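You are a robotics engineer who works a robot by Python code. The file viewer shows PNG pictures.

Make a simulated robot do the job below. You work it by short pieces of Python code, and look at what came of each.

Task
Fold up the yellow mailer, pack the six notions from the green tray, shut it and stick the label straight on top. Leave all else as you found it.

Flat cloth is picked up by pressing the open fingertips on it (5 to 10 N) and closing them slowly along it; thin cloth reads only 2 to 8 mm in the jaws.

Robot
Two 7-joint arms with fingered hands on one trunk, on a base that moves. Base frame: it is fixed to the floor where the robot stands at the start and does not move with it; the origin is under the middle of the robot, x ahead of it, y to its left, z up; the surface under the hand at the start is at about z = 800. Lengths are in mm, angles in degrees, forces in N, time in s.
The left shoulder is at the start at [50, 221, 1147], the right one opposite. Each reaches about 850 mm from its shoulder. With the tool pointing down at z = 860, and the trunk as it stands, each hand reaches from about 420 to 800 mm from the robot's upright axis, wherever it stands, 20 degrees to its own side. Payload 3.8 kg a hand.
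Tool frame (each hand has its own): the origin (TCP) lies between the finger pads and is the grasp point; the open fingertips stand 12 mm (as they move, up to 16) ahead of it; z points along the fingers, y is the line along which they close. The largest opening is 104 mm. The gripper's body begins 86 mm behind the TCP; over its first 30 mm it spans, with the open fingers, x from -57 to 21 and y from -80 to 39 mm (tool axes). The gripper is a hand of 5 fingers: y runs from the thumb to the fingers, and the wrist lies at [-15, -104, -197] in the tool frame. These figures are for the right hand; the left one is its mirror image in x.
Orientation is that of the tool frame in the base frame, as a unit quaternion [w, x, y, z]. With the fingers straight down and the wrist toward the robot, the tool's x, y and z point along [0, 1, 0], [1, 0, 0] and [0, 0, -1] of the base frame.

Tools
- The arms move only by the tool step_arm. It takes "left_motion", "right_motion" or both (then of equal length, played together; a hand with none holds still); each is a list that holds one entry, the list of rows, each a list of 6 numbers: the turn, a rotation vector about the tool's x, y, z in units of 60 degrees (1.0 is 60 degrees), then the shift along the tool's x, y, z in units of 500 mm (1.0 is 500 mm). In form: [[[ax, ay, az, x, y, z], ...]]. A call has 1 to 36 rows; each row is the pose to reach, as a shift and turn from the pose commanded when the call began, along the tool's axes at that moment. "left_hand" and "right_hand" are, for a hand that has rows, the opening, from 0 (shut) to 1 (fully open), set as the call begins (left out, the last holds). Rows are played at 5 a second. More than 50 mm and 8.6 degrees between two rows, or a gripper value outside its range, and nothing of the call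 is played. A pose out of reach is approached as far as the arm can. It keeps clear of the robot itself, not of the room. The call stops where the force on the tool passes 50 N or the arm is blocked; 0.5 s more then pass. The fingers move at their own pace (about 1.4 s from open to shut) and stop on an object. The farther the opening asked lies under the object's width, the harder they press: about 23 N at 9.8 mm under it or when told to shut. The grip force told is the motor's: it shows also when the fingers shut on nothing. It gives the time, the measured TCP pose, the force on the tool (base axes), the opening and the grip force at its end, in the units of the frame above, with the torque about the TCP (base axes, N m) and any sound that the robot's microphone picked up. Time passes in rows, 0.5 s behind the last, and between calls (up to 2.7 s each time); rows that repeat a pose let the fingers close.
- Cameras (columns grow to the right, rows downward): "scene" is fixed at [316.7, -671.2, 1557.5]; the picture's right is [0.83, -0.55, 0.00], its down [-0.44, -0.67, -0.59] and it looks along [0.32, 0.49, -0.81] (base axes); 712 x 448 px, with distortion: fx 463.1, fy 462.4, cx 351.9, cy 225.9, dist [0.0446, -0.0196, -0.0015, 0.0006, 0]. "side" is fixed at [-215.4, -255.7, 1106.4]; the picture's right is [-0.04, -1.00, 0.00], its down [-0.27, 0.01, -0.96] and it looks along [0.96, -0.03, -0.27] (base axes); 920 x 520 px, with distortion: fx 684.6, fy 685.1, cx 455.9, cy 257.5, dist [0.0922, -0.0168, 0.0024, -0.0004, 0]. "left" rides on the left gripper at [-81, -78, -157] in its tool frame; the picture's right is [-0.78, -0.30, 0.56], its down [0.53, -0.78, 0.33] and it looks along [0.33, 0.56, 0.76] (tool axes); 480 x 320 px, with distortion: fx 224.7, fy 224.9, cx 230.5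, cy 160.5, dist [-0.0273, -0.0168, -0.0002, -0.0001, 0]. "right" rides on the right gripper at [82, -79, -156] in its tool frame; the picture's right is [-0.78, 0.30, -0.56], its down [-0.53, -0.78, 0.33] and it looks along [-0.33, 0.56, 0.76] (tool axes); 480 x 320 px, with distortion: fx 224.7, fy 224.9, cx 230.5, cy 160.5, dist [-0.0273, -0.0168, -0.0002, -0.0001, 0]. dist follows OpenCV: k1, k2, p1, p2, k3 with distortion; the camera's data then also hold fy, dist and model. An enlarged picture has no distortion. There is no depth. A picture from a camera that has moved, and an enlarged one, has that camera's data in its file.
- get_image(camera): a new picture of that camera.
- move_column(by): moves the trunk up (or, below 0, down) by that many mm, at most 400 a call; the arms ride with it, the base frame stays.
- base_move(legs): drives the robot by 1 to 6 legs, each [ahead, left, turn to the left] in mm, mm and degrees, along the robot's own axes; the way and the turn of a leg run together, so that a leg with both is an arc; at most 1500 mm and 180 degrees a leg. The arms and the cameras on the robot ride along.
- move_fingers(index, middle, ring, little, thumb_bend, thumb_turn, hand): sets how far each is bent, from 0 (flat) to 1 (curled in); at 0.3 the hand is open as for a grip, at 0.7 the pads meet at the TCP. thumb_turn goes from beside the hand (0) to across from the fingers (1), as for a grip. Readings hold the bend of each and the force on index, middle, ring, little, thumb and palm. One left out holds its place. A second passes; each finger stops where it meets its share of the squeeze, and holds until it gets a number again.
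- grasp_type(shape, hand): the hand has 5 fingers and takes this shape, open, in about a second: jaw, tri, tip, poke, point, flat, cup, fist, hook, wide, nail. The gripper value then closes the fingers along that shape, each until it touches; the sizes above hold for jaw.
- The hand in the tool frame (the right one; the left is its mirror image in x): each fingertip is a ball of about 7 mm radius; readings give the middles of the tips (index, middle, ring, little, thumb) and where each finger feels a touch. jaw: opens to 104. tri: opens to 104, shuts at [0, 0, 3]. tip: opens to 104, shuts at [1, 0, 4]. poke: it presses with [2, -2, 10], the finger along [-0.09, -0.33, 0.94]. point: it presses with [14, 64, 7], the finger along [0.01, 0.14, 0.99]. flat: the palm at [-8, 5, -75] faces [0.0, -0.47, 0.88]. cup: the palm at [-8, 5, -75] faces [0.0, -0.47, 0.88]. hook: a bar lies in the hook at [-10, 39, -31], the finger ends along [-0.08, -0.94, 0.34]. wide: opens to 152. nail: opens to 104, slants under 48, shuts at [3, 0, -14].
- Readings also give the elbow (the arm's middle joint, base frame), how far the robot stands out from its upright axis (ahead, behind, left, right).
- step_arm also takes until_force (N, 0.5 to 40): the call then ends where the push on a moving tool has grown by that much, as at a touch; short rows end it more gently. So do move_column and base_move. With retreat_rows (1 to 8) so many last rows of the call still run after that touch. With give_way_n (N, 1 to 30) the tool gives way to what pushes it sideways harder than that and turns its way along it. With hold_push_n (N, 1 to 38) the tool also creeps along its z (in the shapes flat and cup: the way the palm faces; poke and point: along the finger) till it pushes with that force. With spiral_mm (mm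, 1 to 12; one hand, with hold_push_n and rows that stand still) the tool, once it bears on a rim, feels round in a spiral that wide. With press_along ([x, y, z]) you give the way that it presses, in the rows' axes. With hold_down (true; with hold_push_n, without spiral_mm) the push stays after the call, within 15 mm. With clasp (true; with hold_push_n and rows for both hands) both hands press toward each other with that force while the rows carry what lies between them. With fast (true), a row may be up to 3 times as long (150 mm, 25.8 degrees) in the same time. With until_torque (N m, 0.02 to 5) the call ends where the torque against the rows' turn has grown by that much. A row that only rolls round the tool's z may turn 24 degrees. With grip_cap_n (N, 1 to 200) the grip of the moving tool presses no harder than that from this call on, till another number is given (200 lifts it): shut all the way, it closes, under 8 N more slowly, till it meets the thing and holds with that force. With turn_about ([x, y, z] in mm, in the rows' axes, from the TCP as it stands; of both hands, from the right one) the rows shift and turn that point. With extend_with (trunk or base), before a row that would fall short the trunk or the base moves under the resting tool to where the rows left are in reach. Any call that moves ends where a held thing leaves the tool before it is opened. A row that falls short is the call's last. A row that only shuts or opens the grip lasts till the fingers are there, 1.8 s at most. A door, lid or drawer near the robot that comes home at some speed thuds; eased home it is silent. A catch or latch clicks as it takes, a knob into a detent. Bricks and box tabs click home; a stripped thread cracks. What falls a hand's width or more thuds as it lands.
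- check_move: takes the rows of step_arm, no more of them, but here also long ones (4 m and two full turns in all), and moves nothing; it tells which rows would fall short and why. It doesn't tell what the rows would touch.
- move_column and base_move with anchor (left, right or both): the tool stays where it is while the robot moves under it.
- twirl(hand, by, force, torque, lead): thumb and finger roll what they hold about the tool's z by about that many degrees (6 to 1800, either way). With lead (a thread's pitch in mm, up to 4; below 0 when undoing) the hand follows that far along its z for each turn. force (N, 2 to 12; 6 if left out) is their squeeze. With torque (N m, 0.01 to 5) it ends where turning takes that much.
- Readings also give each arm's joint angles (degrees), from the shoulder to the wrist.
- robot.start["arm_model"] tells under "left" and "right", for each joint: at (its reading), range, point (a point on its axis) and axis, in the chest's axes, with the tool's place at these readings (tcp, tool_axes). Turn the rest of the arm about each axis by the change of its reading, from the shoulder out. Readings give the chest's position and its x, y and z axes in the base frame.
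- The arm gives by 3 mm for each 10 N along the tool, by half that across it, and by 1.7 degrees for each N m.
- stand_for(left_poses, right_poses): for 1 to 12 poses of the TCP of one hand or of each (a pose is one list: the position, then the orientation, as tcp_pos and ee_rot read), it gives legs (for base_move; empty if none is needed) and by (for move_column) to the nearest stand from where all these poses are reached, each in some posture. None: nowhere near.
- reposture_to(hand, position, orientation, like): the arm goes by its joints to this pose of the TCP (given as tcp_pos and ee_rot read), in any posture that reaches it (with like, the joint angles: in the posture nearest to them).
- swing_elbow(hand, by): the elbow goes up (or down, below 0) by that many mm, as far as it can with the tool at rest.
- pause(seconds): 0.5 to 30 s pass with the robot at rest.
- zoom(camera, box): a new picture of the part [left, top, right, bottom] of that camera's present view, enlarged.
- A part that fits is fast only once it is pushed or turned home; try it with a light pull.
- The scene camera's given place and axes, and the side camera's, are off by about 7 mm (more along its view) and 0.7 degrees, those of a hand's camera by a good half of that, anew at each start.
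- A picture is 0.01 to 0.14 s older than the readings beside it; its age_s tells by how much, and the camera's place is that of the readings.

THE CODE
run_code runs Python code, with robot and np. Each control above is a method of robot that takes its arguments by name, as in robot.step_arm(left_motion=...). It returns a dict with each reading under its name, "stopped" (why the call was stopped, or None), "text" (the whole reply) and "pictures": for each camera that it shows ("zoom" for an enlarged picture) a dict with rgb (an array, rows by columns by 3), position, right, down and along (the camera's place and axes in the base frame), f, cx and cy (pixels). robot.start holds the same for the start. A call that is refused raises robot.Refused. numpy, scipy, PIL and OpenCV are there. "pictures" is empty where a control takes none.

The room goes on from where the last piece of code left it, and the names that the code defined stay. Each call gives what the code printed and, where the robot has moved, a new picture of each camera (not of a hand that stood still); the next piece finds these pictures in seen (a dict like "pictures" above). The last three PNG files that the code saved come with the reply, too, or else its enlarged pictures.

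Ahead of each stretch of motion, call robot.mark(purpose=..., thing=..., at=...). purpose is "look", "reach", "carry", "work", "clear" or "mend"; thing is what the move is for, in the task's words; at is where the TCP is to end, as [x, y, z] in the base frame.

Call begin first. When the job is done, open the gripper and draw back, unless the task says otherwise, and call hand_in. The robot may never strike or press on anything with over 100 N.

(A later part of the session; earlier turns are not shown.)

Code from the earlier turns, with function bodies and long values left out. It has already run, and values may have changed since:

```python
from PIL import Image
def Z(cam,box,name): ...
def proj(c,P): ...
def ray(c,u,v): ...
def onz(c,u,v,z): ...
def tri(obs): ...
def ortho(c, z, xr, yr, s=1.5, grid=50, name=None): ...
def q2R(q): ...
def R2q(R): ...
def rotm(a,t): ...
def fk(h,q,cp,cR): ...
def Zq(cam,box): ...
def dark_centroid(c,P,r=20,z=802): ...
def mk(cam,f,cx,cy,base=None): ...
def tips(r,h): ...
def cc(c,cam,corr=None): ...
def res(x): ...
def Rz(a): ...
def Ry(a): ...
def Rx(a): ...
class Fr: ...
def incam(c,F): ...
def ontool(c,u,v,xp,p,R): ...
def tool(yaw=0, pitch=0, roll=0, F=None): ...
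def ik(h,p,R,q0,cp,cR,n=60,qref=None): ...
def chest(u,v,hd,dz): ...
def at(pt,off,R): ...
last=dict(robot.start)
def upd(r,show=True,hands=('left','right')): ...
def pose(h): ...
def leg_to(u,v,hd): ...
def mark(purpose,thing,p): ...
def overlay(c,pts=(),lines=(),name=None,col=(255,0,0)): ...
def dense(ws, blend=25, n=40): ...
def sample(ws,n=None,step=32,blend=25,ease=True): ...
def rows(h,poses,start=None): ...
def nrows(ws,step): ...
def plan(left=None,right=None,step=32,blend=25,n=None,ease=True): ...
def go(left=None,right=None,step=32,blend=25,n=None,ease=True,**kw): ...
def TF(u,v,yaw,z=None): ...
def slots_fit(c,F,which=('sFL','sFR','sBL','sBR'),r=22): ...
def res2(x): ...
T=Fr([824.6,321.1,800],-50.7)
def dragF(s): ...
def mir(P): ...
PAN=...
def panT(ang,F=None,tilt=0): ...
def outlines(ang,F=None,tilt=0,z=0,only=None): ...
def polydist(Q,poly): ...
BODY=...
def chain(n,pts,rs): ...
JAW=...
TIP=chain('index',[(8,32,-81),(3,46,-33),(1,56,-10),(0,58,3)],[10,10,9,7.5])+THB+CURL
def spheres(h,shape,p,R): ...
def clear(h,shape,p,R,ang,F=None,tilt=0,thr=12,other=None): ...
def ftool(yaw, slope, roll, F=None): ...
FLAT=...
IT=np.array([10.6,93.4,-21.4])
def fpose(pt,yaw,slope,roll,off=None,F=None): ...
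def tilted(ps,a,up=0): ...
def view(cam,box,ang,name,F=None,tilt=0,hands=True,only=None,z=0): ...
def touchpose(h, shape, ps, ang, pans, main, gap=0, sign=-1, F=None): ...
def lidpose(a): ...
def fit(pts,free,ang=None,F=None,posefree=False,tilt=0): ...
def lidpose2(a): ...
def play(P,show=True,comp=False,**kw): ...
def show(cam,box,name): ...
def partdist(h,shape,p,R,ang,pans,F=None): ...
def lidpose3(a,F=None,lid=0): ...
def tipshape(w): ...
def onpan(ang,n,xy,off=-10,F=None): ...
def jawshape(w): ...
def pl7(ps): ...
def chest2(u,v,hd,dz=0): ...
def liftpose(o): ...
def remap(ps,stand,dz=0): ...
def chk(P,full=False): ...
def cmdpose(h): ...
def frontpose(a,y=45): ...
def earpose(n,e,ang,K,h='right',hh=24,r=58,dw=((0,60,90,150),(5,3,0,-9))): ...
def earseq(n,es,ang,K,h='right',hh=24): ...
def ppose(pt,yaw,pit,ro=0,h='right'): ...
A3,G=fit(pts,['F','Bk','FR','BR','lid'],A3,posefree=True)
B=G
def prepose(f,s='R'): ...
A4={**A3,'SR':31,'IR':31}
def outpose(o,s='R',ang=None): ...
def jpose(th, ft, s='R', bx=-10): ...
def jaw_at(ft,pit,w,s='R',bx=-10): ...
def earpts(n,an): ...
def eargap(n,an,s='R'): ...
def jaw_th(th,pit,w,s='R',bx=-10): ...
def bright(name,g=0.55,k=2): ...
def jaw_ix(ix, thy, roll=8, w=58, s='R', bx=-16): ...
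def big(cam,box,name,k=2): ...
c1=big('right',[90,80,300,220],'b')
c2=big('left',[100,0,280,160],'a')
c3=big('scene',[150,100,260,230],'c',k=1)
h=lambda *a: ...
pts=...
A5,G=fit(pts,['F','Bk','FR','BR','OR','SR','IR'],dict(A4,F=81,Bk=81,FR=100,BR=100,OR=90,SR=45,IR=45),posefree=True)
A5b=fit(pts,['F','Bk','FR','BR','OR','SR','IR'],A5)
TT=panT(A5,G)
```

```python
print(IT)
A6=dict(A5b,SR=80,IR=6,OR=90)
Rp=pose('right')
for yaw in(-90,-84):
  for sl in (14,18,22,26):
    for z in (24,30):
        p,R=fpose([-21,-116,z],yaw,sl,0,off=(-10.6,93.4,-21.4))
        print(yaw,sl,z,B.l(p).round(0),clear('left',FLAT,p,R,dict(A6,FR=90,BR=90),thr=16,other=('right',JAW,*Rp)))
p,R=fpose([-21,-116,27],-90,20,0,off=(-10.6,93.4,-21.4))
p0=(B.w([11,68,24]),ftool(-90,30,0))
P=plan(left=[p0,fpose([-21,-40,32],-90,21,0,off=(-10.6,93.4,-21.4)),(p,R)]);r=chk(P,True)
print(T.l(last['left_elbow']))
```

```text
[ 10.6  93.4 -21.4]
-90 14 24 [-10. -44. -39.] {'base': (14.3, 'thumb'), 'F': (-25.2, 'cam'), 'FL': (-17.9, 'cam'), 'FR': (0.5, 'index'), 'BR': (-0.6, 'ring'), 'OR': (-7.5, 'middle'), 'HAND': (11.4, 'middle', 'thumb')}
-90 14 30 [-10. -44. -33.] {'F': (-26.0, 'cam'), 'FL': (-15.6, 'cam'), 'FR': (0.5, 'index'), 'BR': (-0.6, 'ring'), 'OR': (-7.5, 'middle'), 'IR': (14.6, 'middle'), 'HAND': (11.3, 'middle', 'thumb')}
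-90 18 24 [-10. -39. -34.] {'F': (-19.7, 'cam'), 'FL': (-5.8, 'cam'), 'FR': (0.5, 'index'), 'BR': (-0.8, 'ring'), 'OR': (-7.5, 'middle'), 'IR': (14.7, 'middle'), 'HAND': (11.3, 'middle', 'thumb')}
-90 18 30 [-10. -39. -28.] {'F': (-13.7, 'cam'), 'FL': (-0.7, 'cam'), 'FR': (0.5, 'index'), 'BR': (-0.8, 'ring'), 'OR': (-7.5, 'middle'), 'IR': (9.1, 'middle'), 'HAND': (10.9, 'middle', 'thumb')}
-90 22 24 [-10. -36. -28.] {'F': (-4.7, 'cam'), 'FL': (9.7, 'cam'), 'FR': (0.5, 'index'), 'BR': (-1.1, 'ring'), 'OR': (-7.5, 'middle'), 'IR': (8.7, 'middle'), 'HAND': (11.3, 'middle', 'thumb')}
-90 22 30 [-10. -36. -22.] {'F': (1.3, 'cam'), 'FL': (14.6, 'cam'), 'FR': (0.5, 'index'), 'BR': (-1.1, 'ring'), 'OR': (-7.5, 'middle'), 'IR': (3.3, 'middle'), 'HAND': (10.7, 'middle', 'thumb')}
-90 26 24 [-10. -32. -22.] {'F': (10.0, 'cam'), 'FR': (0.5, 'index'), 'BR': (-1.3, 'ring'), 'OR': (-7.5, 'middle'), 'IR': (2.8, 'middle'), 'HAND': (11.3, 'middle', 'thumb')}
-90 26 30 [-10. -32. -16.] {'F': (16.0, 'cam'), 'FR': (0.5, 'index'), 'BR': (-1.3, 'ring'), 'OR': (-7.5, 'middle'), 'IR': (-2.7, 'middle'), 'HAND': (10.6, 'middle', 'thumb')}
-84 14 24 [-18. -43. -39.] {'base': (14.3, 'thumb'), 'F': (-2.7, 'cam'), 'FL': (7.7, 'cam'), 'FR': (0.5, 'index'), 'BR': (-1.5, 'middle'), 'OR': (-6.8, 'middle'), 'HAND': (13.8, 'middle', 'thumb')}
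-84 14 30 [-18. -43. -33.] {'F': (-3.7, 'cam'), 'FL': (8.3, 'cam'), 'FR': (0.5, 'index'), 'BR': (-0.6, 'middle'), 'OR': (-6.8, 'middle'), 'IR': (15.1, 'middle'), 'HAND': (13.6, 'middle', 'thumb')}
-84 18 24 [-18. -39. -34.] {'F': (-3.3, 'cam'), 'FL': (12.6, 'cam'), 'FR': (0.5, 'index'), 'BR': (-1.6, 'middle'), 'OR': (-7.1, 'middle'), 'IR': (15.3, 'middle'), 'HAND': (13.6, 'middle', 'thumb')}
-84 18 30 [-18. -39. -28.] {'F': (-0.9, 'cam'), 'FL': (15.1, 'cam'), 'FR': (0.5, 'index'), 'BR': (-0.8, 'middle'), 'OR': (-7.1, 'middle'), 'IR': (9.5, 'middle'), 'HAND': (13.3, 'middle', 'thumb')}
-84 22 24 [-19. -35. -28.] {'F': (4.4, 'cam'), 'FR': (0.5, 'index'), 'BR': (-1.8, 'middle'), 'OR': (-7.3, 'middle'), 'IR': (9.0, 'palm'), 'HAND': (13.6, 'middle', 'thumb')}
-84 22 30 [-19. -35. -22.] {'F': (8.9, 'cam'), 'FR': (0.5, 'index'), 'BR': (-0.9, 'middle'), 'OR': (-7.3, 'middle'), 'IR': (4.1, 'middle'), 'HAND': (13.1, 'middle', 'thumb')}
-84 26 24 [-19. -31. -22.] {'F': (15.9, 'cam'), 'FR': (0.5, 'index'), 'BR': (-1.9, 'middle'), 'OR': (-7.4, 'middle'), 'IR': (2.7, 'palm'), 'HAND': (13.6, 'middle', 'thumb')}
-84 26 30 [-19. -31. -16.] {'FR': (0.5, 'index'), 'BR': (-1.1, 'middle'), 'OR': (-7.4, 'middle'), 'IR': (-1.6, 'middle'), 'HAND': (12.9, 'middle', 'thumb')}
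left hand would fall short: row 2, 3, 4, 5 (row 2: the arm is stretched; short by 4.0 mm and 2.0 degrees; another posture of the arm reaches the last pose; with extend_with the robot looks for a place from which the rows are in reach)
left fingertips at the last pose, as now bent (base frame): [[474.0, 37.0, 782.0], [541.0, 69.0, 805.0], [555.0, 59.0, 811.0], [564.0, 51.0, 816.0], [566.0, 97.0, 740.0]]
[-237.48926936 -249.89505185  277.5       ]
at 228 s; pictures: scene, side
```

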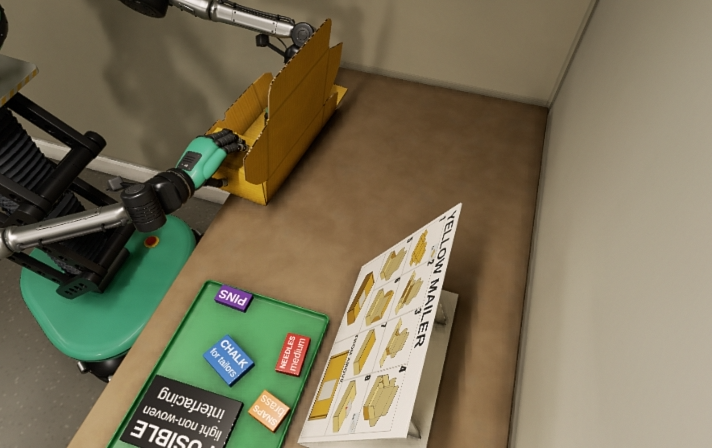

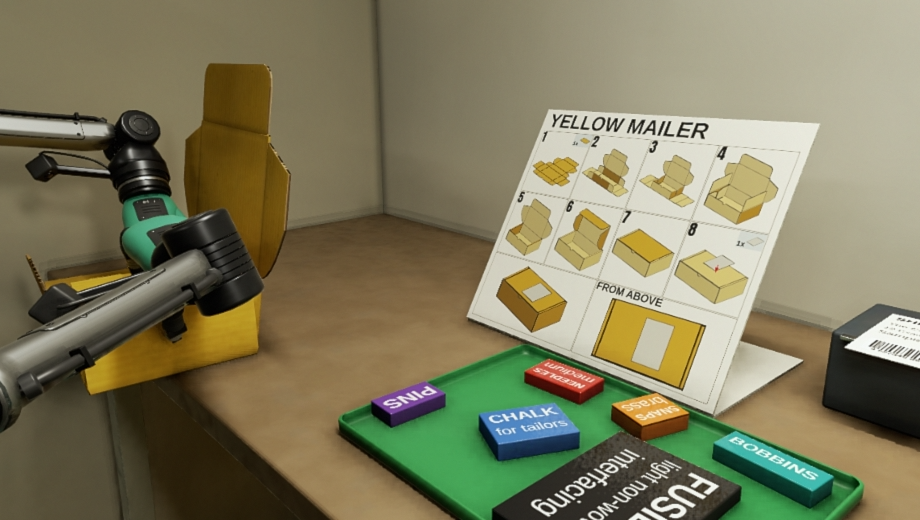

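```python
FL2=[x for x in FLAT if x[0]!='middle']+[('middle',(-10,36,-86),(-10,73,-43),10,10),('middle',(-10,73,-43),(-11,92,-6),10,7.5)]
MID=(10.7,94.7,-22.7)
for yaw in(-88,-84):
  for sl in (20,23):
    for ro in (-12,0,12):
        p,R=fpose([0,-116,27],yaw,sl,ro,off=MID)
        print(yaw,sl,ro,clear('left',FL2,p,R,dict(A6,FR=90,BR=90),thr=16,other=('right',JAW,*Rp)), B.l(p+R@[-10.6,93.4,-21.4]).round(0),B.l(p+R@[32,96,-24]).round(0))
print(BODY)
```

```text
-88 20 -12 {'base': (3.2, 'middle'), 'F': (9.2, 'cam'), 'FR': (-1.0, 'index'), 'BR': (2.0, 'ring'), 'OR': (0.1, 'middle'), 'IR': (10.0, 'palm'), 'TABLE': (6.2, 'middle'), 'HAND': (26.2, 'middle', 'thumb')} [ -21. -118.   30.] [  21. -114.   24.]
-88 20 0 {'base': (3.0, 'middle'), 'F': (-9.0, 'cam'), 'FL': (6.7, 'cam'), 'FR': (0.5, 'index'), 'BR': (0.5, 'ring'), 'OR': (0.3, 'middle'), 'IR': (10.8, 'middle'), 'TABLE': (6.0, 'middle'), 'HAND': (26.4, 'middle', 'thumb')} [ -21. -116.   25.] [  21. -116.   29.]
-88 20 12 {'base': (3.4, 'middle'), 'F': (-23.4, 'cam'), 'FL': (-11.9, 'cam'), 'FR': (2.0, 'index'), 'BR': (-1.0, 'ring'), 'OR': (0.2, 'middle'), 'IR': (11.1, 'middle'), 'TABLE': (6.4, 'middle'), 'HAND': (26.3, 'middle', 'thumb')} [ -21. -114.   21.] [  21. -118.   33.]
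-88 23 -12 {'base': (3.1, 'middle'), 'FR': (-1.2, 'index'), 'BR': (2.2, 'ring'), 'OR': (0.9, 'middle'), 'IR': (5.7, 'palm'), 'TABLE': (6.1, 'middle'), 'HAND': (23.8, 'palm', 'index')} [ -21. -118.   29.] [  21. -114.   25.]
-88 23 0 {'base': (2.8, 'middle'), 'F': (1.7, 'cam'), 'FR': (0.6, 'index'), 'BR': (0.4, 'ring'), 'OR': (1.1, 'middle'), 'IR': (6.3, 'middle'), 'TABLE': (5.8, 'middle'), 'HAND': (25.5, 'middle', 'middle')} [ -21. -116.   25.] [  21. -116.   29.]
-88 23 12 {'base': (3.2, 'middle'), 'F': (-16.8, 'cam'), 'FL': (-2.1, 'cam'), 'FR': (2.3, 'index'), 'BR': (-1.3, 'ring'), 'OR': (1.1, 'middle'), 'IR': (6.6, 'middle'), 'TABLE': (6.2, 'middle'), 'HAND': (25.8, 'middle', 'index')} [ -21. -114.   21.] [  21. -118.   33.]
-84 20 -12 {'base': (3.2, 'middle'), 'F': (14.7, 'cam'), 'FR': (-2.5, 'index'), 'BR': (3.2, 'middle'), 'OR': (-0.1, 'middle'), 'IR': (7.4, 'palm'), 'TABLE': (6.2, 'middle'), 'HAND': (26.0, 'middle', 'thumb')} [ -21. -119.   30.] [  21. -113.   24.]
-84 20 0 {'base': (3.0, 'middle'), 'F': (0.7, 'cam'), 'FR': (-1.0, 'index'), 'BR': (1.3, 'middle'), 'OR': (0.3, 'middle'), 'IR': (10.2, 'palm'), 'TABLE': (6.0, 'middle'), 'HAND': (26.4, 'middle', 'thumb')} [ -21. -118.   25.] [  21. -114.   29.]
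-84 20 12 {'base': (3.4, 'middle'), 'F': (-8.4, 'cam'), 'FL': (4.8, 'cam'), 'FR': (0.6, 'index'), 'BR': (-0.7, 'middle'), 'OR': (0.5, 'middle'), 'IR': (10.9, 'middle'), 'TABLE': (6.4, 'middle'), 'HAND': (26.5, 'middle', 'thumb')} [ -21. -116.   21.] [  21. -116.   33.]
-84 23 -12 {'base': (3.1, 'middle'), 'FR': (-2.7, 'index'), 'BR': (3.7, 'ring'), 'OR': (0.8, 'middle'), 'IR': (2.7, 'palm'), 'TABLE': (6.1, 'middle'), 'HAND': (23.4, 'palm', 'index')} [ -21. -119.   29.] [  21. -113.   25.]
-84 23 0 {'base': (2.8, 'middle'), 'F': (8.3, 'cam'), 'FR': (-0.9, 'index'), 'BR': (1.9, 'middle'), 'OR': (1.2, 'middle'), 'IR': (5.4, 'palm'), 'TABLE': (5.8, 'middle'), 'HAND': (24.5, 'middle', 'index')} [ -21. -117.   25.] [  21. -115.   29.]
-84 23 12 {'base': (3.2, 'middle'), 'F': (-6.7, 'cam'), 'FL': (10.2, 'cam'), 'FR': (0.9, 'index'), 'BR': (0.0, 'middle'), 'OR': (1.3, 'middle'), 'IR': (6.4, 'middle'), 'TABLE': (6.2, 'middle'), 'HAND': (24.5, 'middle', 'index')} [ -21. -116.   21.] [  21. -116.   33.]
[('palm', (0, -45, -122), (5, 22, -90), 18, 17), ('palm', (-32, -45, -122), (-38, 15, -92), 18, 17), ('flange', (-15, -58, -138), (-15, -104, -197), 40, 46), ('cam', (84, -83, -163), (90, -92, -175), 26, 26)]
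at 228 s; pictures: none, as the robot has not moved
```

```python
p0=(B.w([-2,57,30]),ftool(-87,31,-5))
pre=fpose([0,-80,31],-87,21,-9,off=MID);end=fpose([0,-121,28],-87,21,-9,off=MID)
P=plan(left=[p0,fpose([0,-42,42],-87,23,-9,off=MID),pre,end]);r=chk(P)
for p,R in P['left']: print(B.l(p).round(0),clear('left',FL2,p,R,A6,thr=10,other=('right',JAW,*Rp)))
print(clear('left',TIP,*p0,A6))
```

```text
every row is in reach
[17. 59.  9.] {'Bk': (9.2, 'little')}
[10. 58. 17.] {}
[ 2. 57. 26.] {}
[-10.  51.  18.] {}
[-24.  39.  -3.] {}
[-27.  16. -16.] {}
[-27. -12. -22.] {'base': (6.5, 'middle'), 'FR': (-3.6, 'index'), 'BR': (8.8, 'middle'), 'TABLE': (9.5, 'middle')}
[-27. -35. -24.] {'base': (4.6, 'middle'), 'FR': (-8.8, 'index'), 'BR': (-7.5, 'ring'), 'OR': (3.3, 'middle'), 'IR': (9.4, 'middle'), 'TABLE': (7.6, 'middle'), 'HAND': (28.3, 'middle', 'thumb')}
[-27. -43. -25.] {'base': (4.1, 'middle'), 'FR': (-9.5, 'index'), 'BR': (-8.3, 'ring'), 'OR': (-4.6, 'middle'), 'IR': (4.5, 'palm'), 'TABLE': (7.1, 'middle'), 'HAND': (21.7, 'middle', 'thumb')}
{'base': (8.9, 'thumb'), 'TABLE': (11.9, 'thumb')}
at 230 s; pictures: scene, side
```

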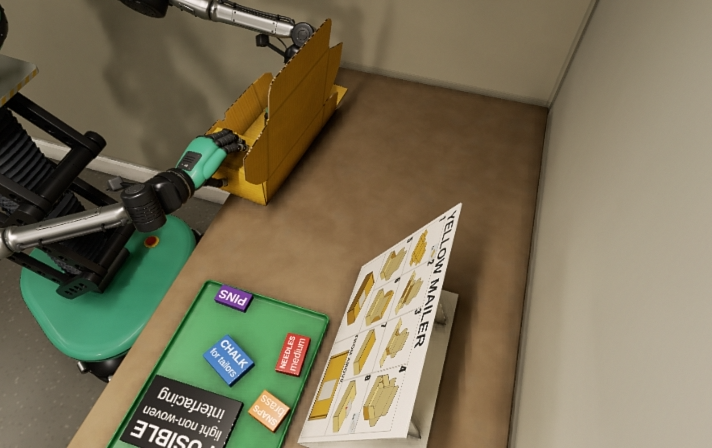

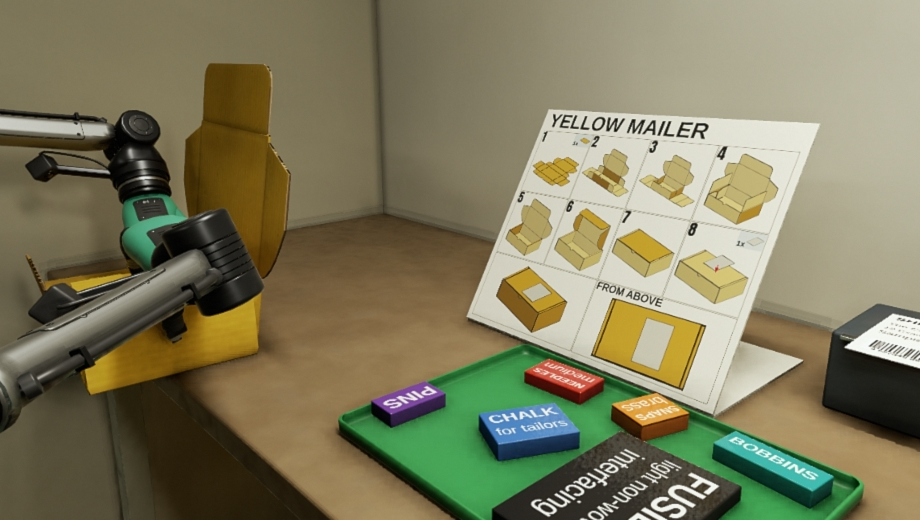

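```python
mark('mend','right ears of the yellow mailer',p0[0])
go(left=[p0],comp=True,step=20)
r=upd(robot.move_fingers(index=0.03,middle=0.14,ring=0,little=0,thumb_bend=0,thumb_turn=0,hand='left'))
print(last['left_fingertips'],last['left_bend'])
print(B.l(tips(last,'left')).round(0))
```

```text
t 232.3 stopped: None {}
  left T [  22.5 -304.4   32.5] F [0.4 0.2 0.4] w 97.1 ff [0.0, 0.0, 0.0, 0.0, 0.0, 0.1] q [62, 20, -25, 38, 79, -96, -90] elb [-272. -206.  231.]
t 233.7 stopped: None {}
  left T [  22.6 -304.6   32.4] F [-0.5 -0.2 -0.6] w 141.5 ff [0.0, 0.0, 0.0, 0.0, 0.1, 0.0] q [62, 20, -25, 38, 79, -96, -90] elb [-269. -209.  235.]
  right T [   3.2 -473.2   72.3] F [-2.7  0.8 13. ] w 59.0 ff [12.4, 0.0, 0.0, 0.0, 0.0, 0.0] q [44, 25, -44, 78, 110, -50, -82] elb [-298. -846.  164.]
[[-9.2, 73.1, -4.9], [10.4, 7.0, -23.9], [27.5, 1.1, -32.1], [38.3, -2.4, -42.4], [-45.9, -77.4, -15.5]] [0.19, 0.78, 0.81, 0.83, 0.02, 0.68]
[[ -5. -13.  48.]
 [  8.  57.  53.]
 [ 25.  66.  59.]
 [ 36.  73.  68.]
 [-58. 133.  34.]]
at 234 s; pictures: scene, left, side
```

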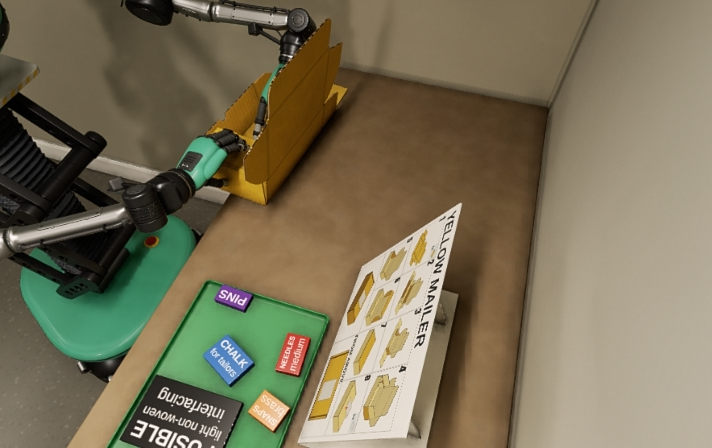

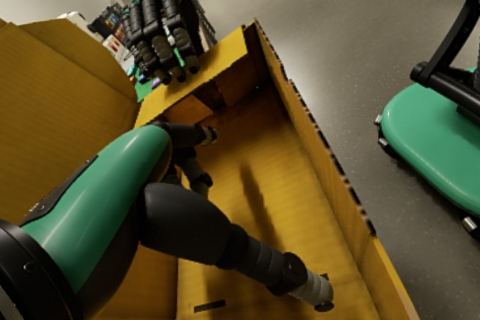

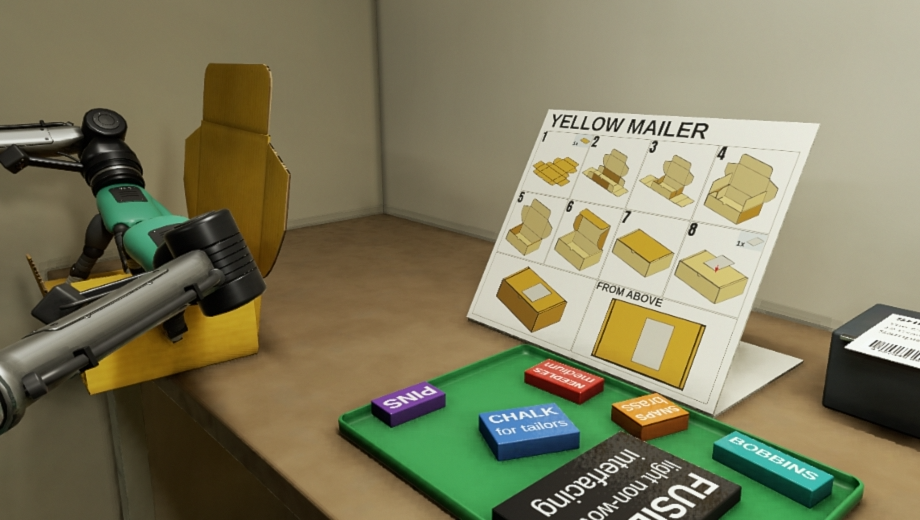

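```python
r=robot.get_image(camera='left');print(r['text'][:1500]);print([k for k in r])
Image.fromarray(r['pictures']['left']['rgb']).resize((960,640)).save('a.png')
c4=view('side',[0,100,460,520],A6,'b',hands=False)
c3=view('scene',[150,30,360,230],A6,'c',hands=False)
```

```text
taken
['stopped', 'text', 'taken', 'pictures']
at 234 s; pictures: a.png, b.png, c.png
```

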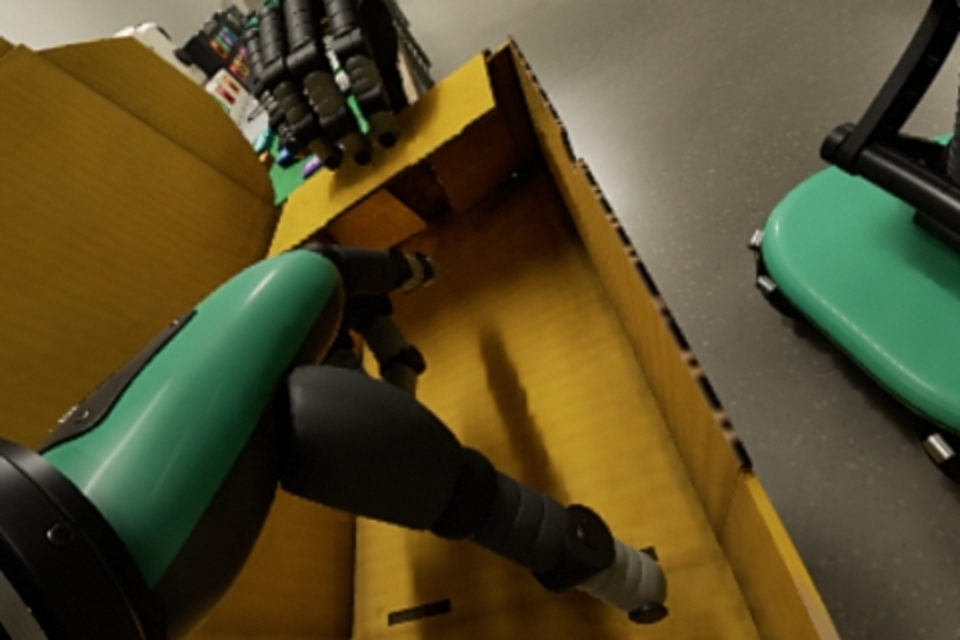

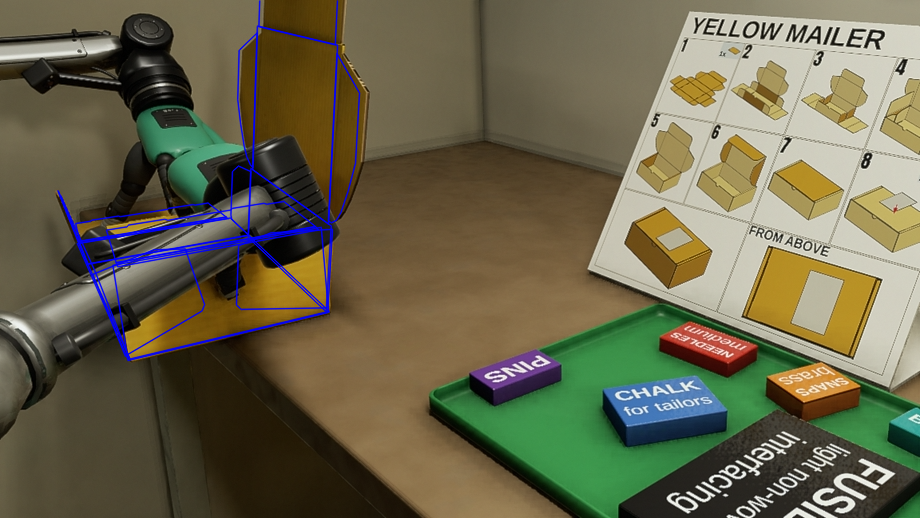

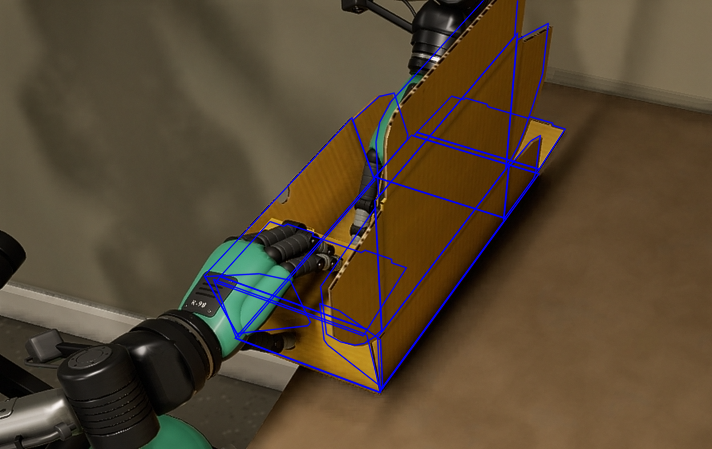

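```python
p1=(B.w([13,57,31]),p0[1])
mark('mend','right ears of the yellow mailer',p1[0])
go(left=[p1],n=3)
print(last['left_fingertips'],last['left_bend'])
print(B.l(tips(last,'left')).round(0)); print(last['right_ft_force'],last['right_finger forces'],last['right_gripper_width'])
```

```text
t 234.8 stopped: None {}
  left T [  40.  -310.    33.2] F [ 0.5 -0.5  0.6] w 153.8 ff [0.0, 0.0, 0.0, 0.0, 0.1, 0.0] q [71, 15, -27, 20, 78, -95, -98] elb [-247. -229.  267.]
[[-9.5, 80.2, -9.1], [11.0, 40.7, -6.8], [28.4, 30.0, -13.9], [41.3, 22.5, -26.6], [-81.2, -69.8, -38.6]] [0.13, 0.48, 0.58, 0.66, 0.0, 0.4]
[[ 13. -22.  55.]
 [ 29.  18.  44.]
 [ 46.  31.  47.]
 [ 58.  42.  57.]
 [-72. 123.  61.]]
[-2.6, 3.5, 11.3] [11.7, 0.3, 0.2, 0.0, 0.0, 0.0] 59.1
at 235 s; pictures: scene, left, side
```

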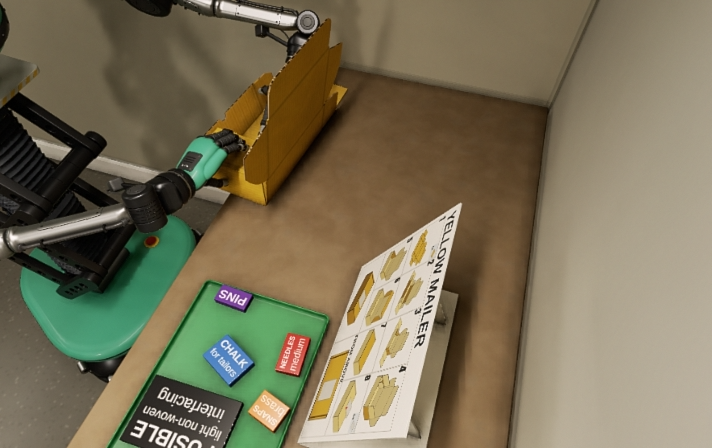

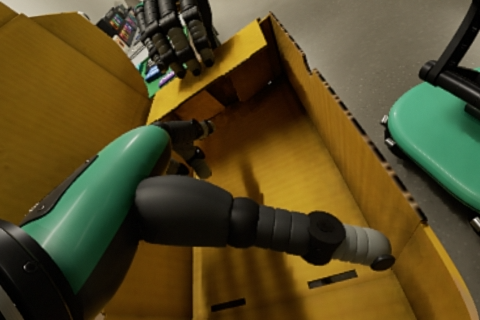

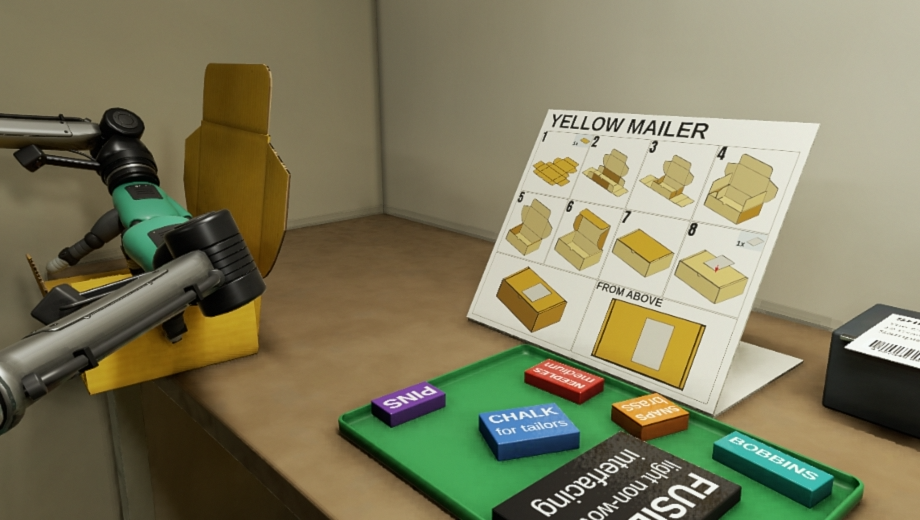

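```python
r=upd(robot.grasp_type(shape='flat',hand='left'))
print(last['left_fingertips'],last['left_bend'])
r=upd(robot.move_fingers(middle=0.13,hand='left'))
print(last['left_fingertips'],last['left_bend'])
print(B.l(tips(last,'left')).round(0))
```

```text
t 235.7 stopped: None {}
  left T [  40.2 -309.9   33.2] F [ 1.1 -0.1  0.5] w 0.3 ff [0.0, 0.0, 0.1, 0.0, 0.0, 0.0] q [71, 15, -27, 21, 78, -95, -98] elb [-247. -229.  267.]
  right T [   2.9 -473.3   72. ] F [-4.   0.2 13.1] w 59.1 ff [12.0, 0.1, 0.1, 0.0, 0.0, 0.1] q [44, 25, -44, 78, 110, -50, -82] elb [-298. -846.  164.]
[[-10.3, 92.9, -20.6], [11.6, 103.1, -16.0], [33.7, 95.8, -22.4], [53.9, 71.4, -31.4], [-48.9, 52.9, -46.5]] [0.02, 0.03, 0.02, 0.06, 0.34, 0.06]
t 236.8 stopped: None {}
  left T [  40.2 -309.8   33.1] F [-0.3 -0.4  0.5] w 39.5 ff [0.0, 0.0, 0.0, 0.1, 0.0, 0.0] q [71, 15, -27, 21, 78, -95, -98] elb [-247. -229.  267.]
  right T [   3.  -473.3   72. ] F [-3.7  0.6 11.8] w 59.1 ff [12.0, 0.0, 0.1, 0.1, 0.0, 0.0] q [44, 25, -44, 78, 110, -50, -82] elb [-298. -846.  164.]
[[-10.3, 92.9, -20.6], [10.9, 88.0, -4.1], [33.1, 98.1, -24.2], [54.7, 74.6, -36.8], [-40.8, 55.7, -46.3]] [0.01, 0.13, 0.0, 0.01, 0.32, 0.0]
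[[ 14. -32.  69.]
 [ 34. -29.  50.]
 [ 58. -32.  70.]
 [ 78.  -5.  76.]
 [-18.   6.  89.]]
at 237 s; pictures: scene, left, side
```

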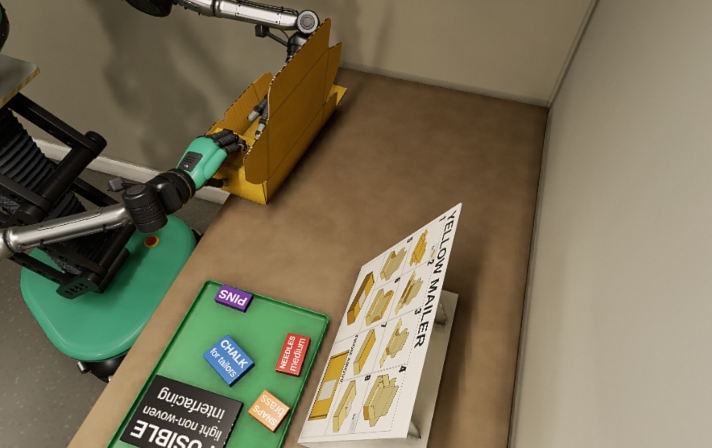

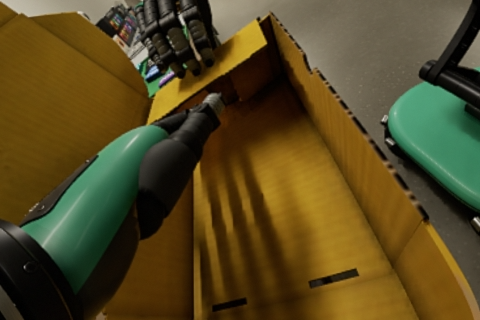

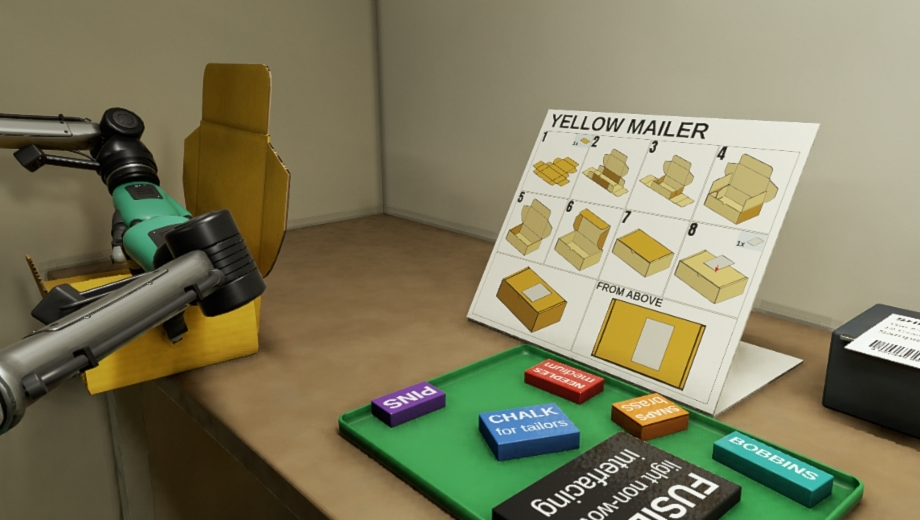

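```python
MID=(11.4,95.5,-22.4)
w1=fpose([3,-38,45],-87,24,-9,off=MID);pre=fpose([0,-80,33],-87,21,-9,off=MID);end=fpose([0,-121,31],-87,21,-9,off=MID)
pc,Rc=cmdpose('right');Rt=(pc+B.R@[0,-1,3],Rc)
P=plan(left=[w1,pre],step=24);n=len(P['left'])
P['right']=sample([(pc,Rc),Rt],n=n)
mark('mend','right ears of the yellow mailer',end[0])
a={'left_motion':[rows('left',P['left'])],'right_motion':[rows('right',P['right'],(pc,Rc))]}
r=upd(robot.step_arm(**a))
print(B.l(tips(last,'left')).round(0))
if not r['stopped']:
    go(left=[end],step=6,ease=False,until_force=9)
    print(B.l(tips(last,'left')).round(0),B.l(tips(last,'right')).round(0),last['right_finger forces'],B.R.T@last['right_ft_force'])
c2=big('left',[130,30,310,170],'a');c1=big('right',[90,80,300,220],'b')
```

```text
t 238.4 stopped: None {}
  left T [  -8.1 -362.4  -16.2] F [ 0.5 -0.2  0.1] w 39.2 ff [0.0, 0.0, 0.0, 0.0, 0.0, 0.0] q [53, 16, -20, 40, 84, -93, -90] elb [-292. -221.  189.]
  right T [   2.6 -474.4   73.7] F [-2.6  4.1  9. ] w 58.9 ff [8.3, 0.0, 0.0, 0.1, 0.1, 0.1] q [45, 26, -44, 78, 110, -50, -81] elb [-299. -843.  165.]
[[-22. -81.  34.]
 [ -4. -80.  14.]
 [ 22. -80.  33.]
 [ 41. -51.  33.]
 [-55. -41.  49.]]
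t 239.9 stopped: stopped in row 5 (left hand): the force on the tool changed by as much as was asked; the commanded pose now lies on the row's line, as far along as the tool got {}
  left T [  -9.2 -374.2  -16.2] F [ 0.8  0.  -0.6] w 38.5 ff [0.0, 0.0, 0.0, 0.0, 0.0, 0.0] q [52, 16, -20, 42, 83, -93, -89] elb [-296. -228.  187.]
[[-22. -93.  34.]
 [ -3. -92.  14.]
 [ 22. -92.  33.]
 [ 41. -63.  33.]
 [-55. -53.  49.]] [[ -12.  -85.   89.]
 [   3.  -82.   95.]
 [  20.  -86.  102.]
 [  33.  -91.  113.]
 [  -1. -140.   48.]] [2.8, 0.1, 0.1, 0.1, 0.0, 0.0] [-1.26318137 -0.85110095  3.1       ]
at 240 s; pictures: scene, right, left, side, a.png, b.png
```

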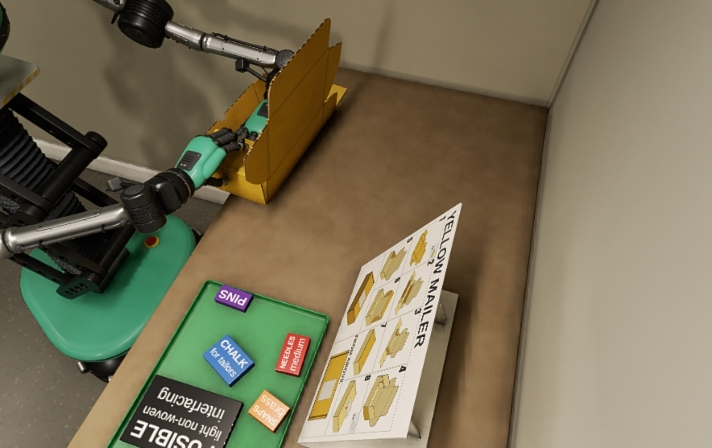

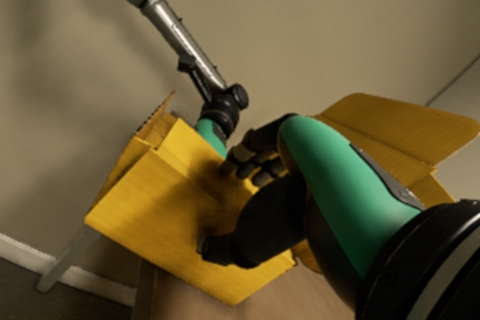

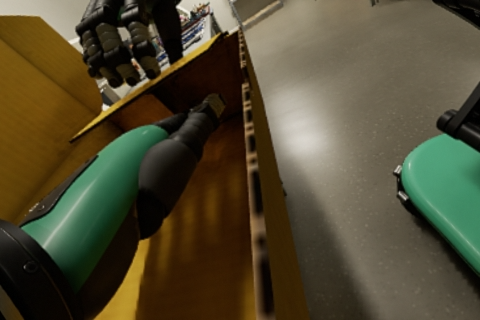

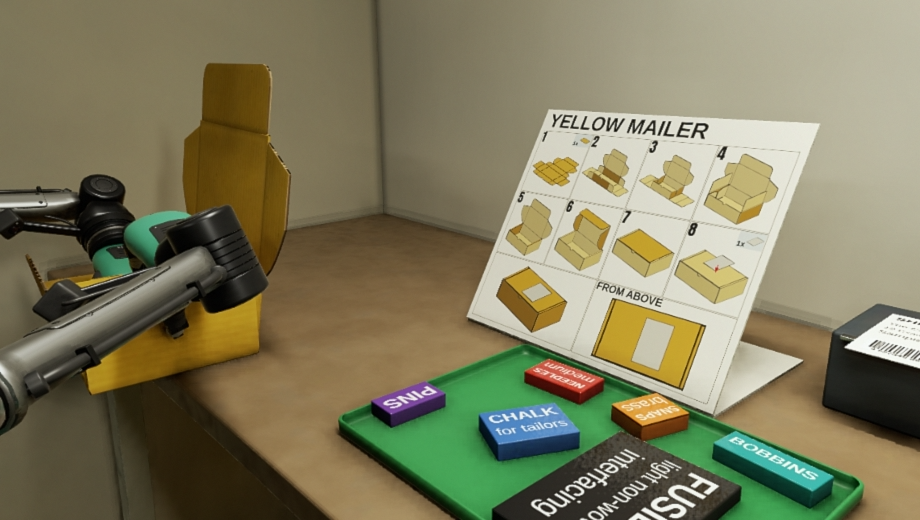

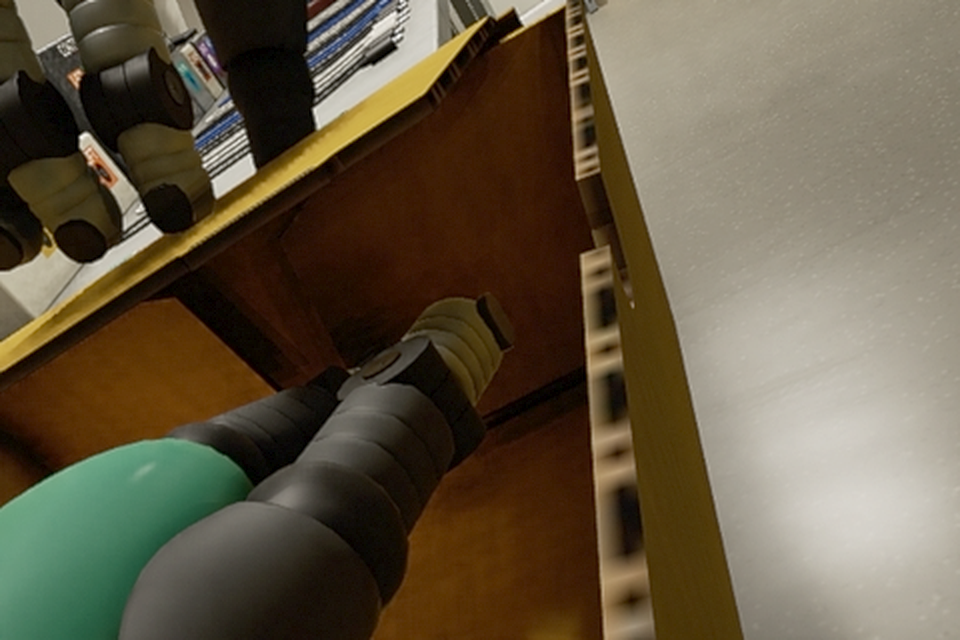

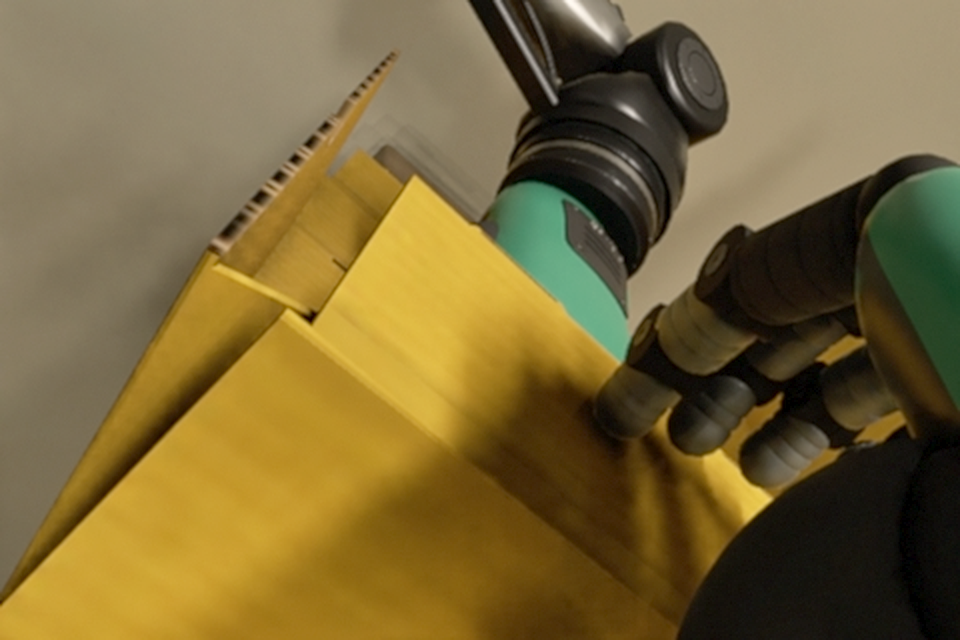

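```python
go(left=[end],step=6,ease=False,until_force=10)
print(B.l(tips(last,'left')).round(0),B.l(tips(last,'right')).round(0),last['right_finger forces'],B.R.T@last['right_ft_force'])
c2=big('left',[130,30,310,170],'a');c1=big('right',[70,80,280,220],'b');c4=view('side',[40,200,330,420],A6,'c',hands=False)
```

```text
t 241.9 stopped: stopped in row 6 (left hand): the force on the tool changed by as much as was asked; the commanded pose now lies on the row's line, as far along as the tool got {}
  left T [  -9.8 -394.   -18.1] F [ 1.2  2.3 -0.6] w 38.8 ff [2.2, 0.0, 0.0, 0.0, 0.0, 0.0] q [50, 14, -21, 45, 83, -91, -87] elb [-297. -235.  180.]
[[ -20. -113.   32.]
 [  -2. -111.   12.]
 [  24. -111.   31.]
 [  42.  -83.   31.]
 [ -53.  -73.   47.]] [[ -12.  -87.   93.]
 [   5.  -88.   94.]
 [  21.  -93.   98.]
 [  34. -100.  110.]
 [  -0. -144.   48.]] [2.6, 0.7, 0.1, 0.0, 3.7, 0.0] [-0.34704447 -2.75128336  1.3       ]
at 242 s; pictures: scene, right, left, side, a.png, b.png, c.png
```

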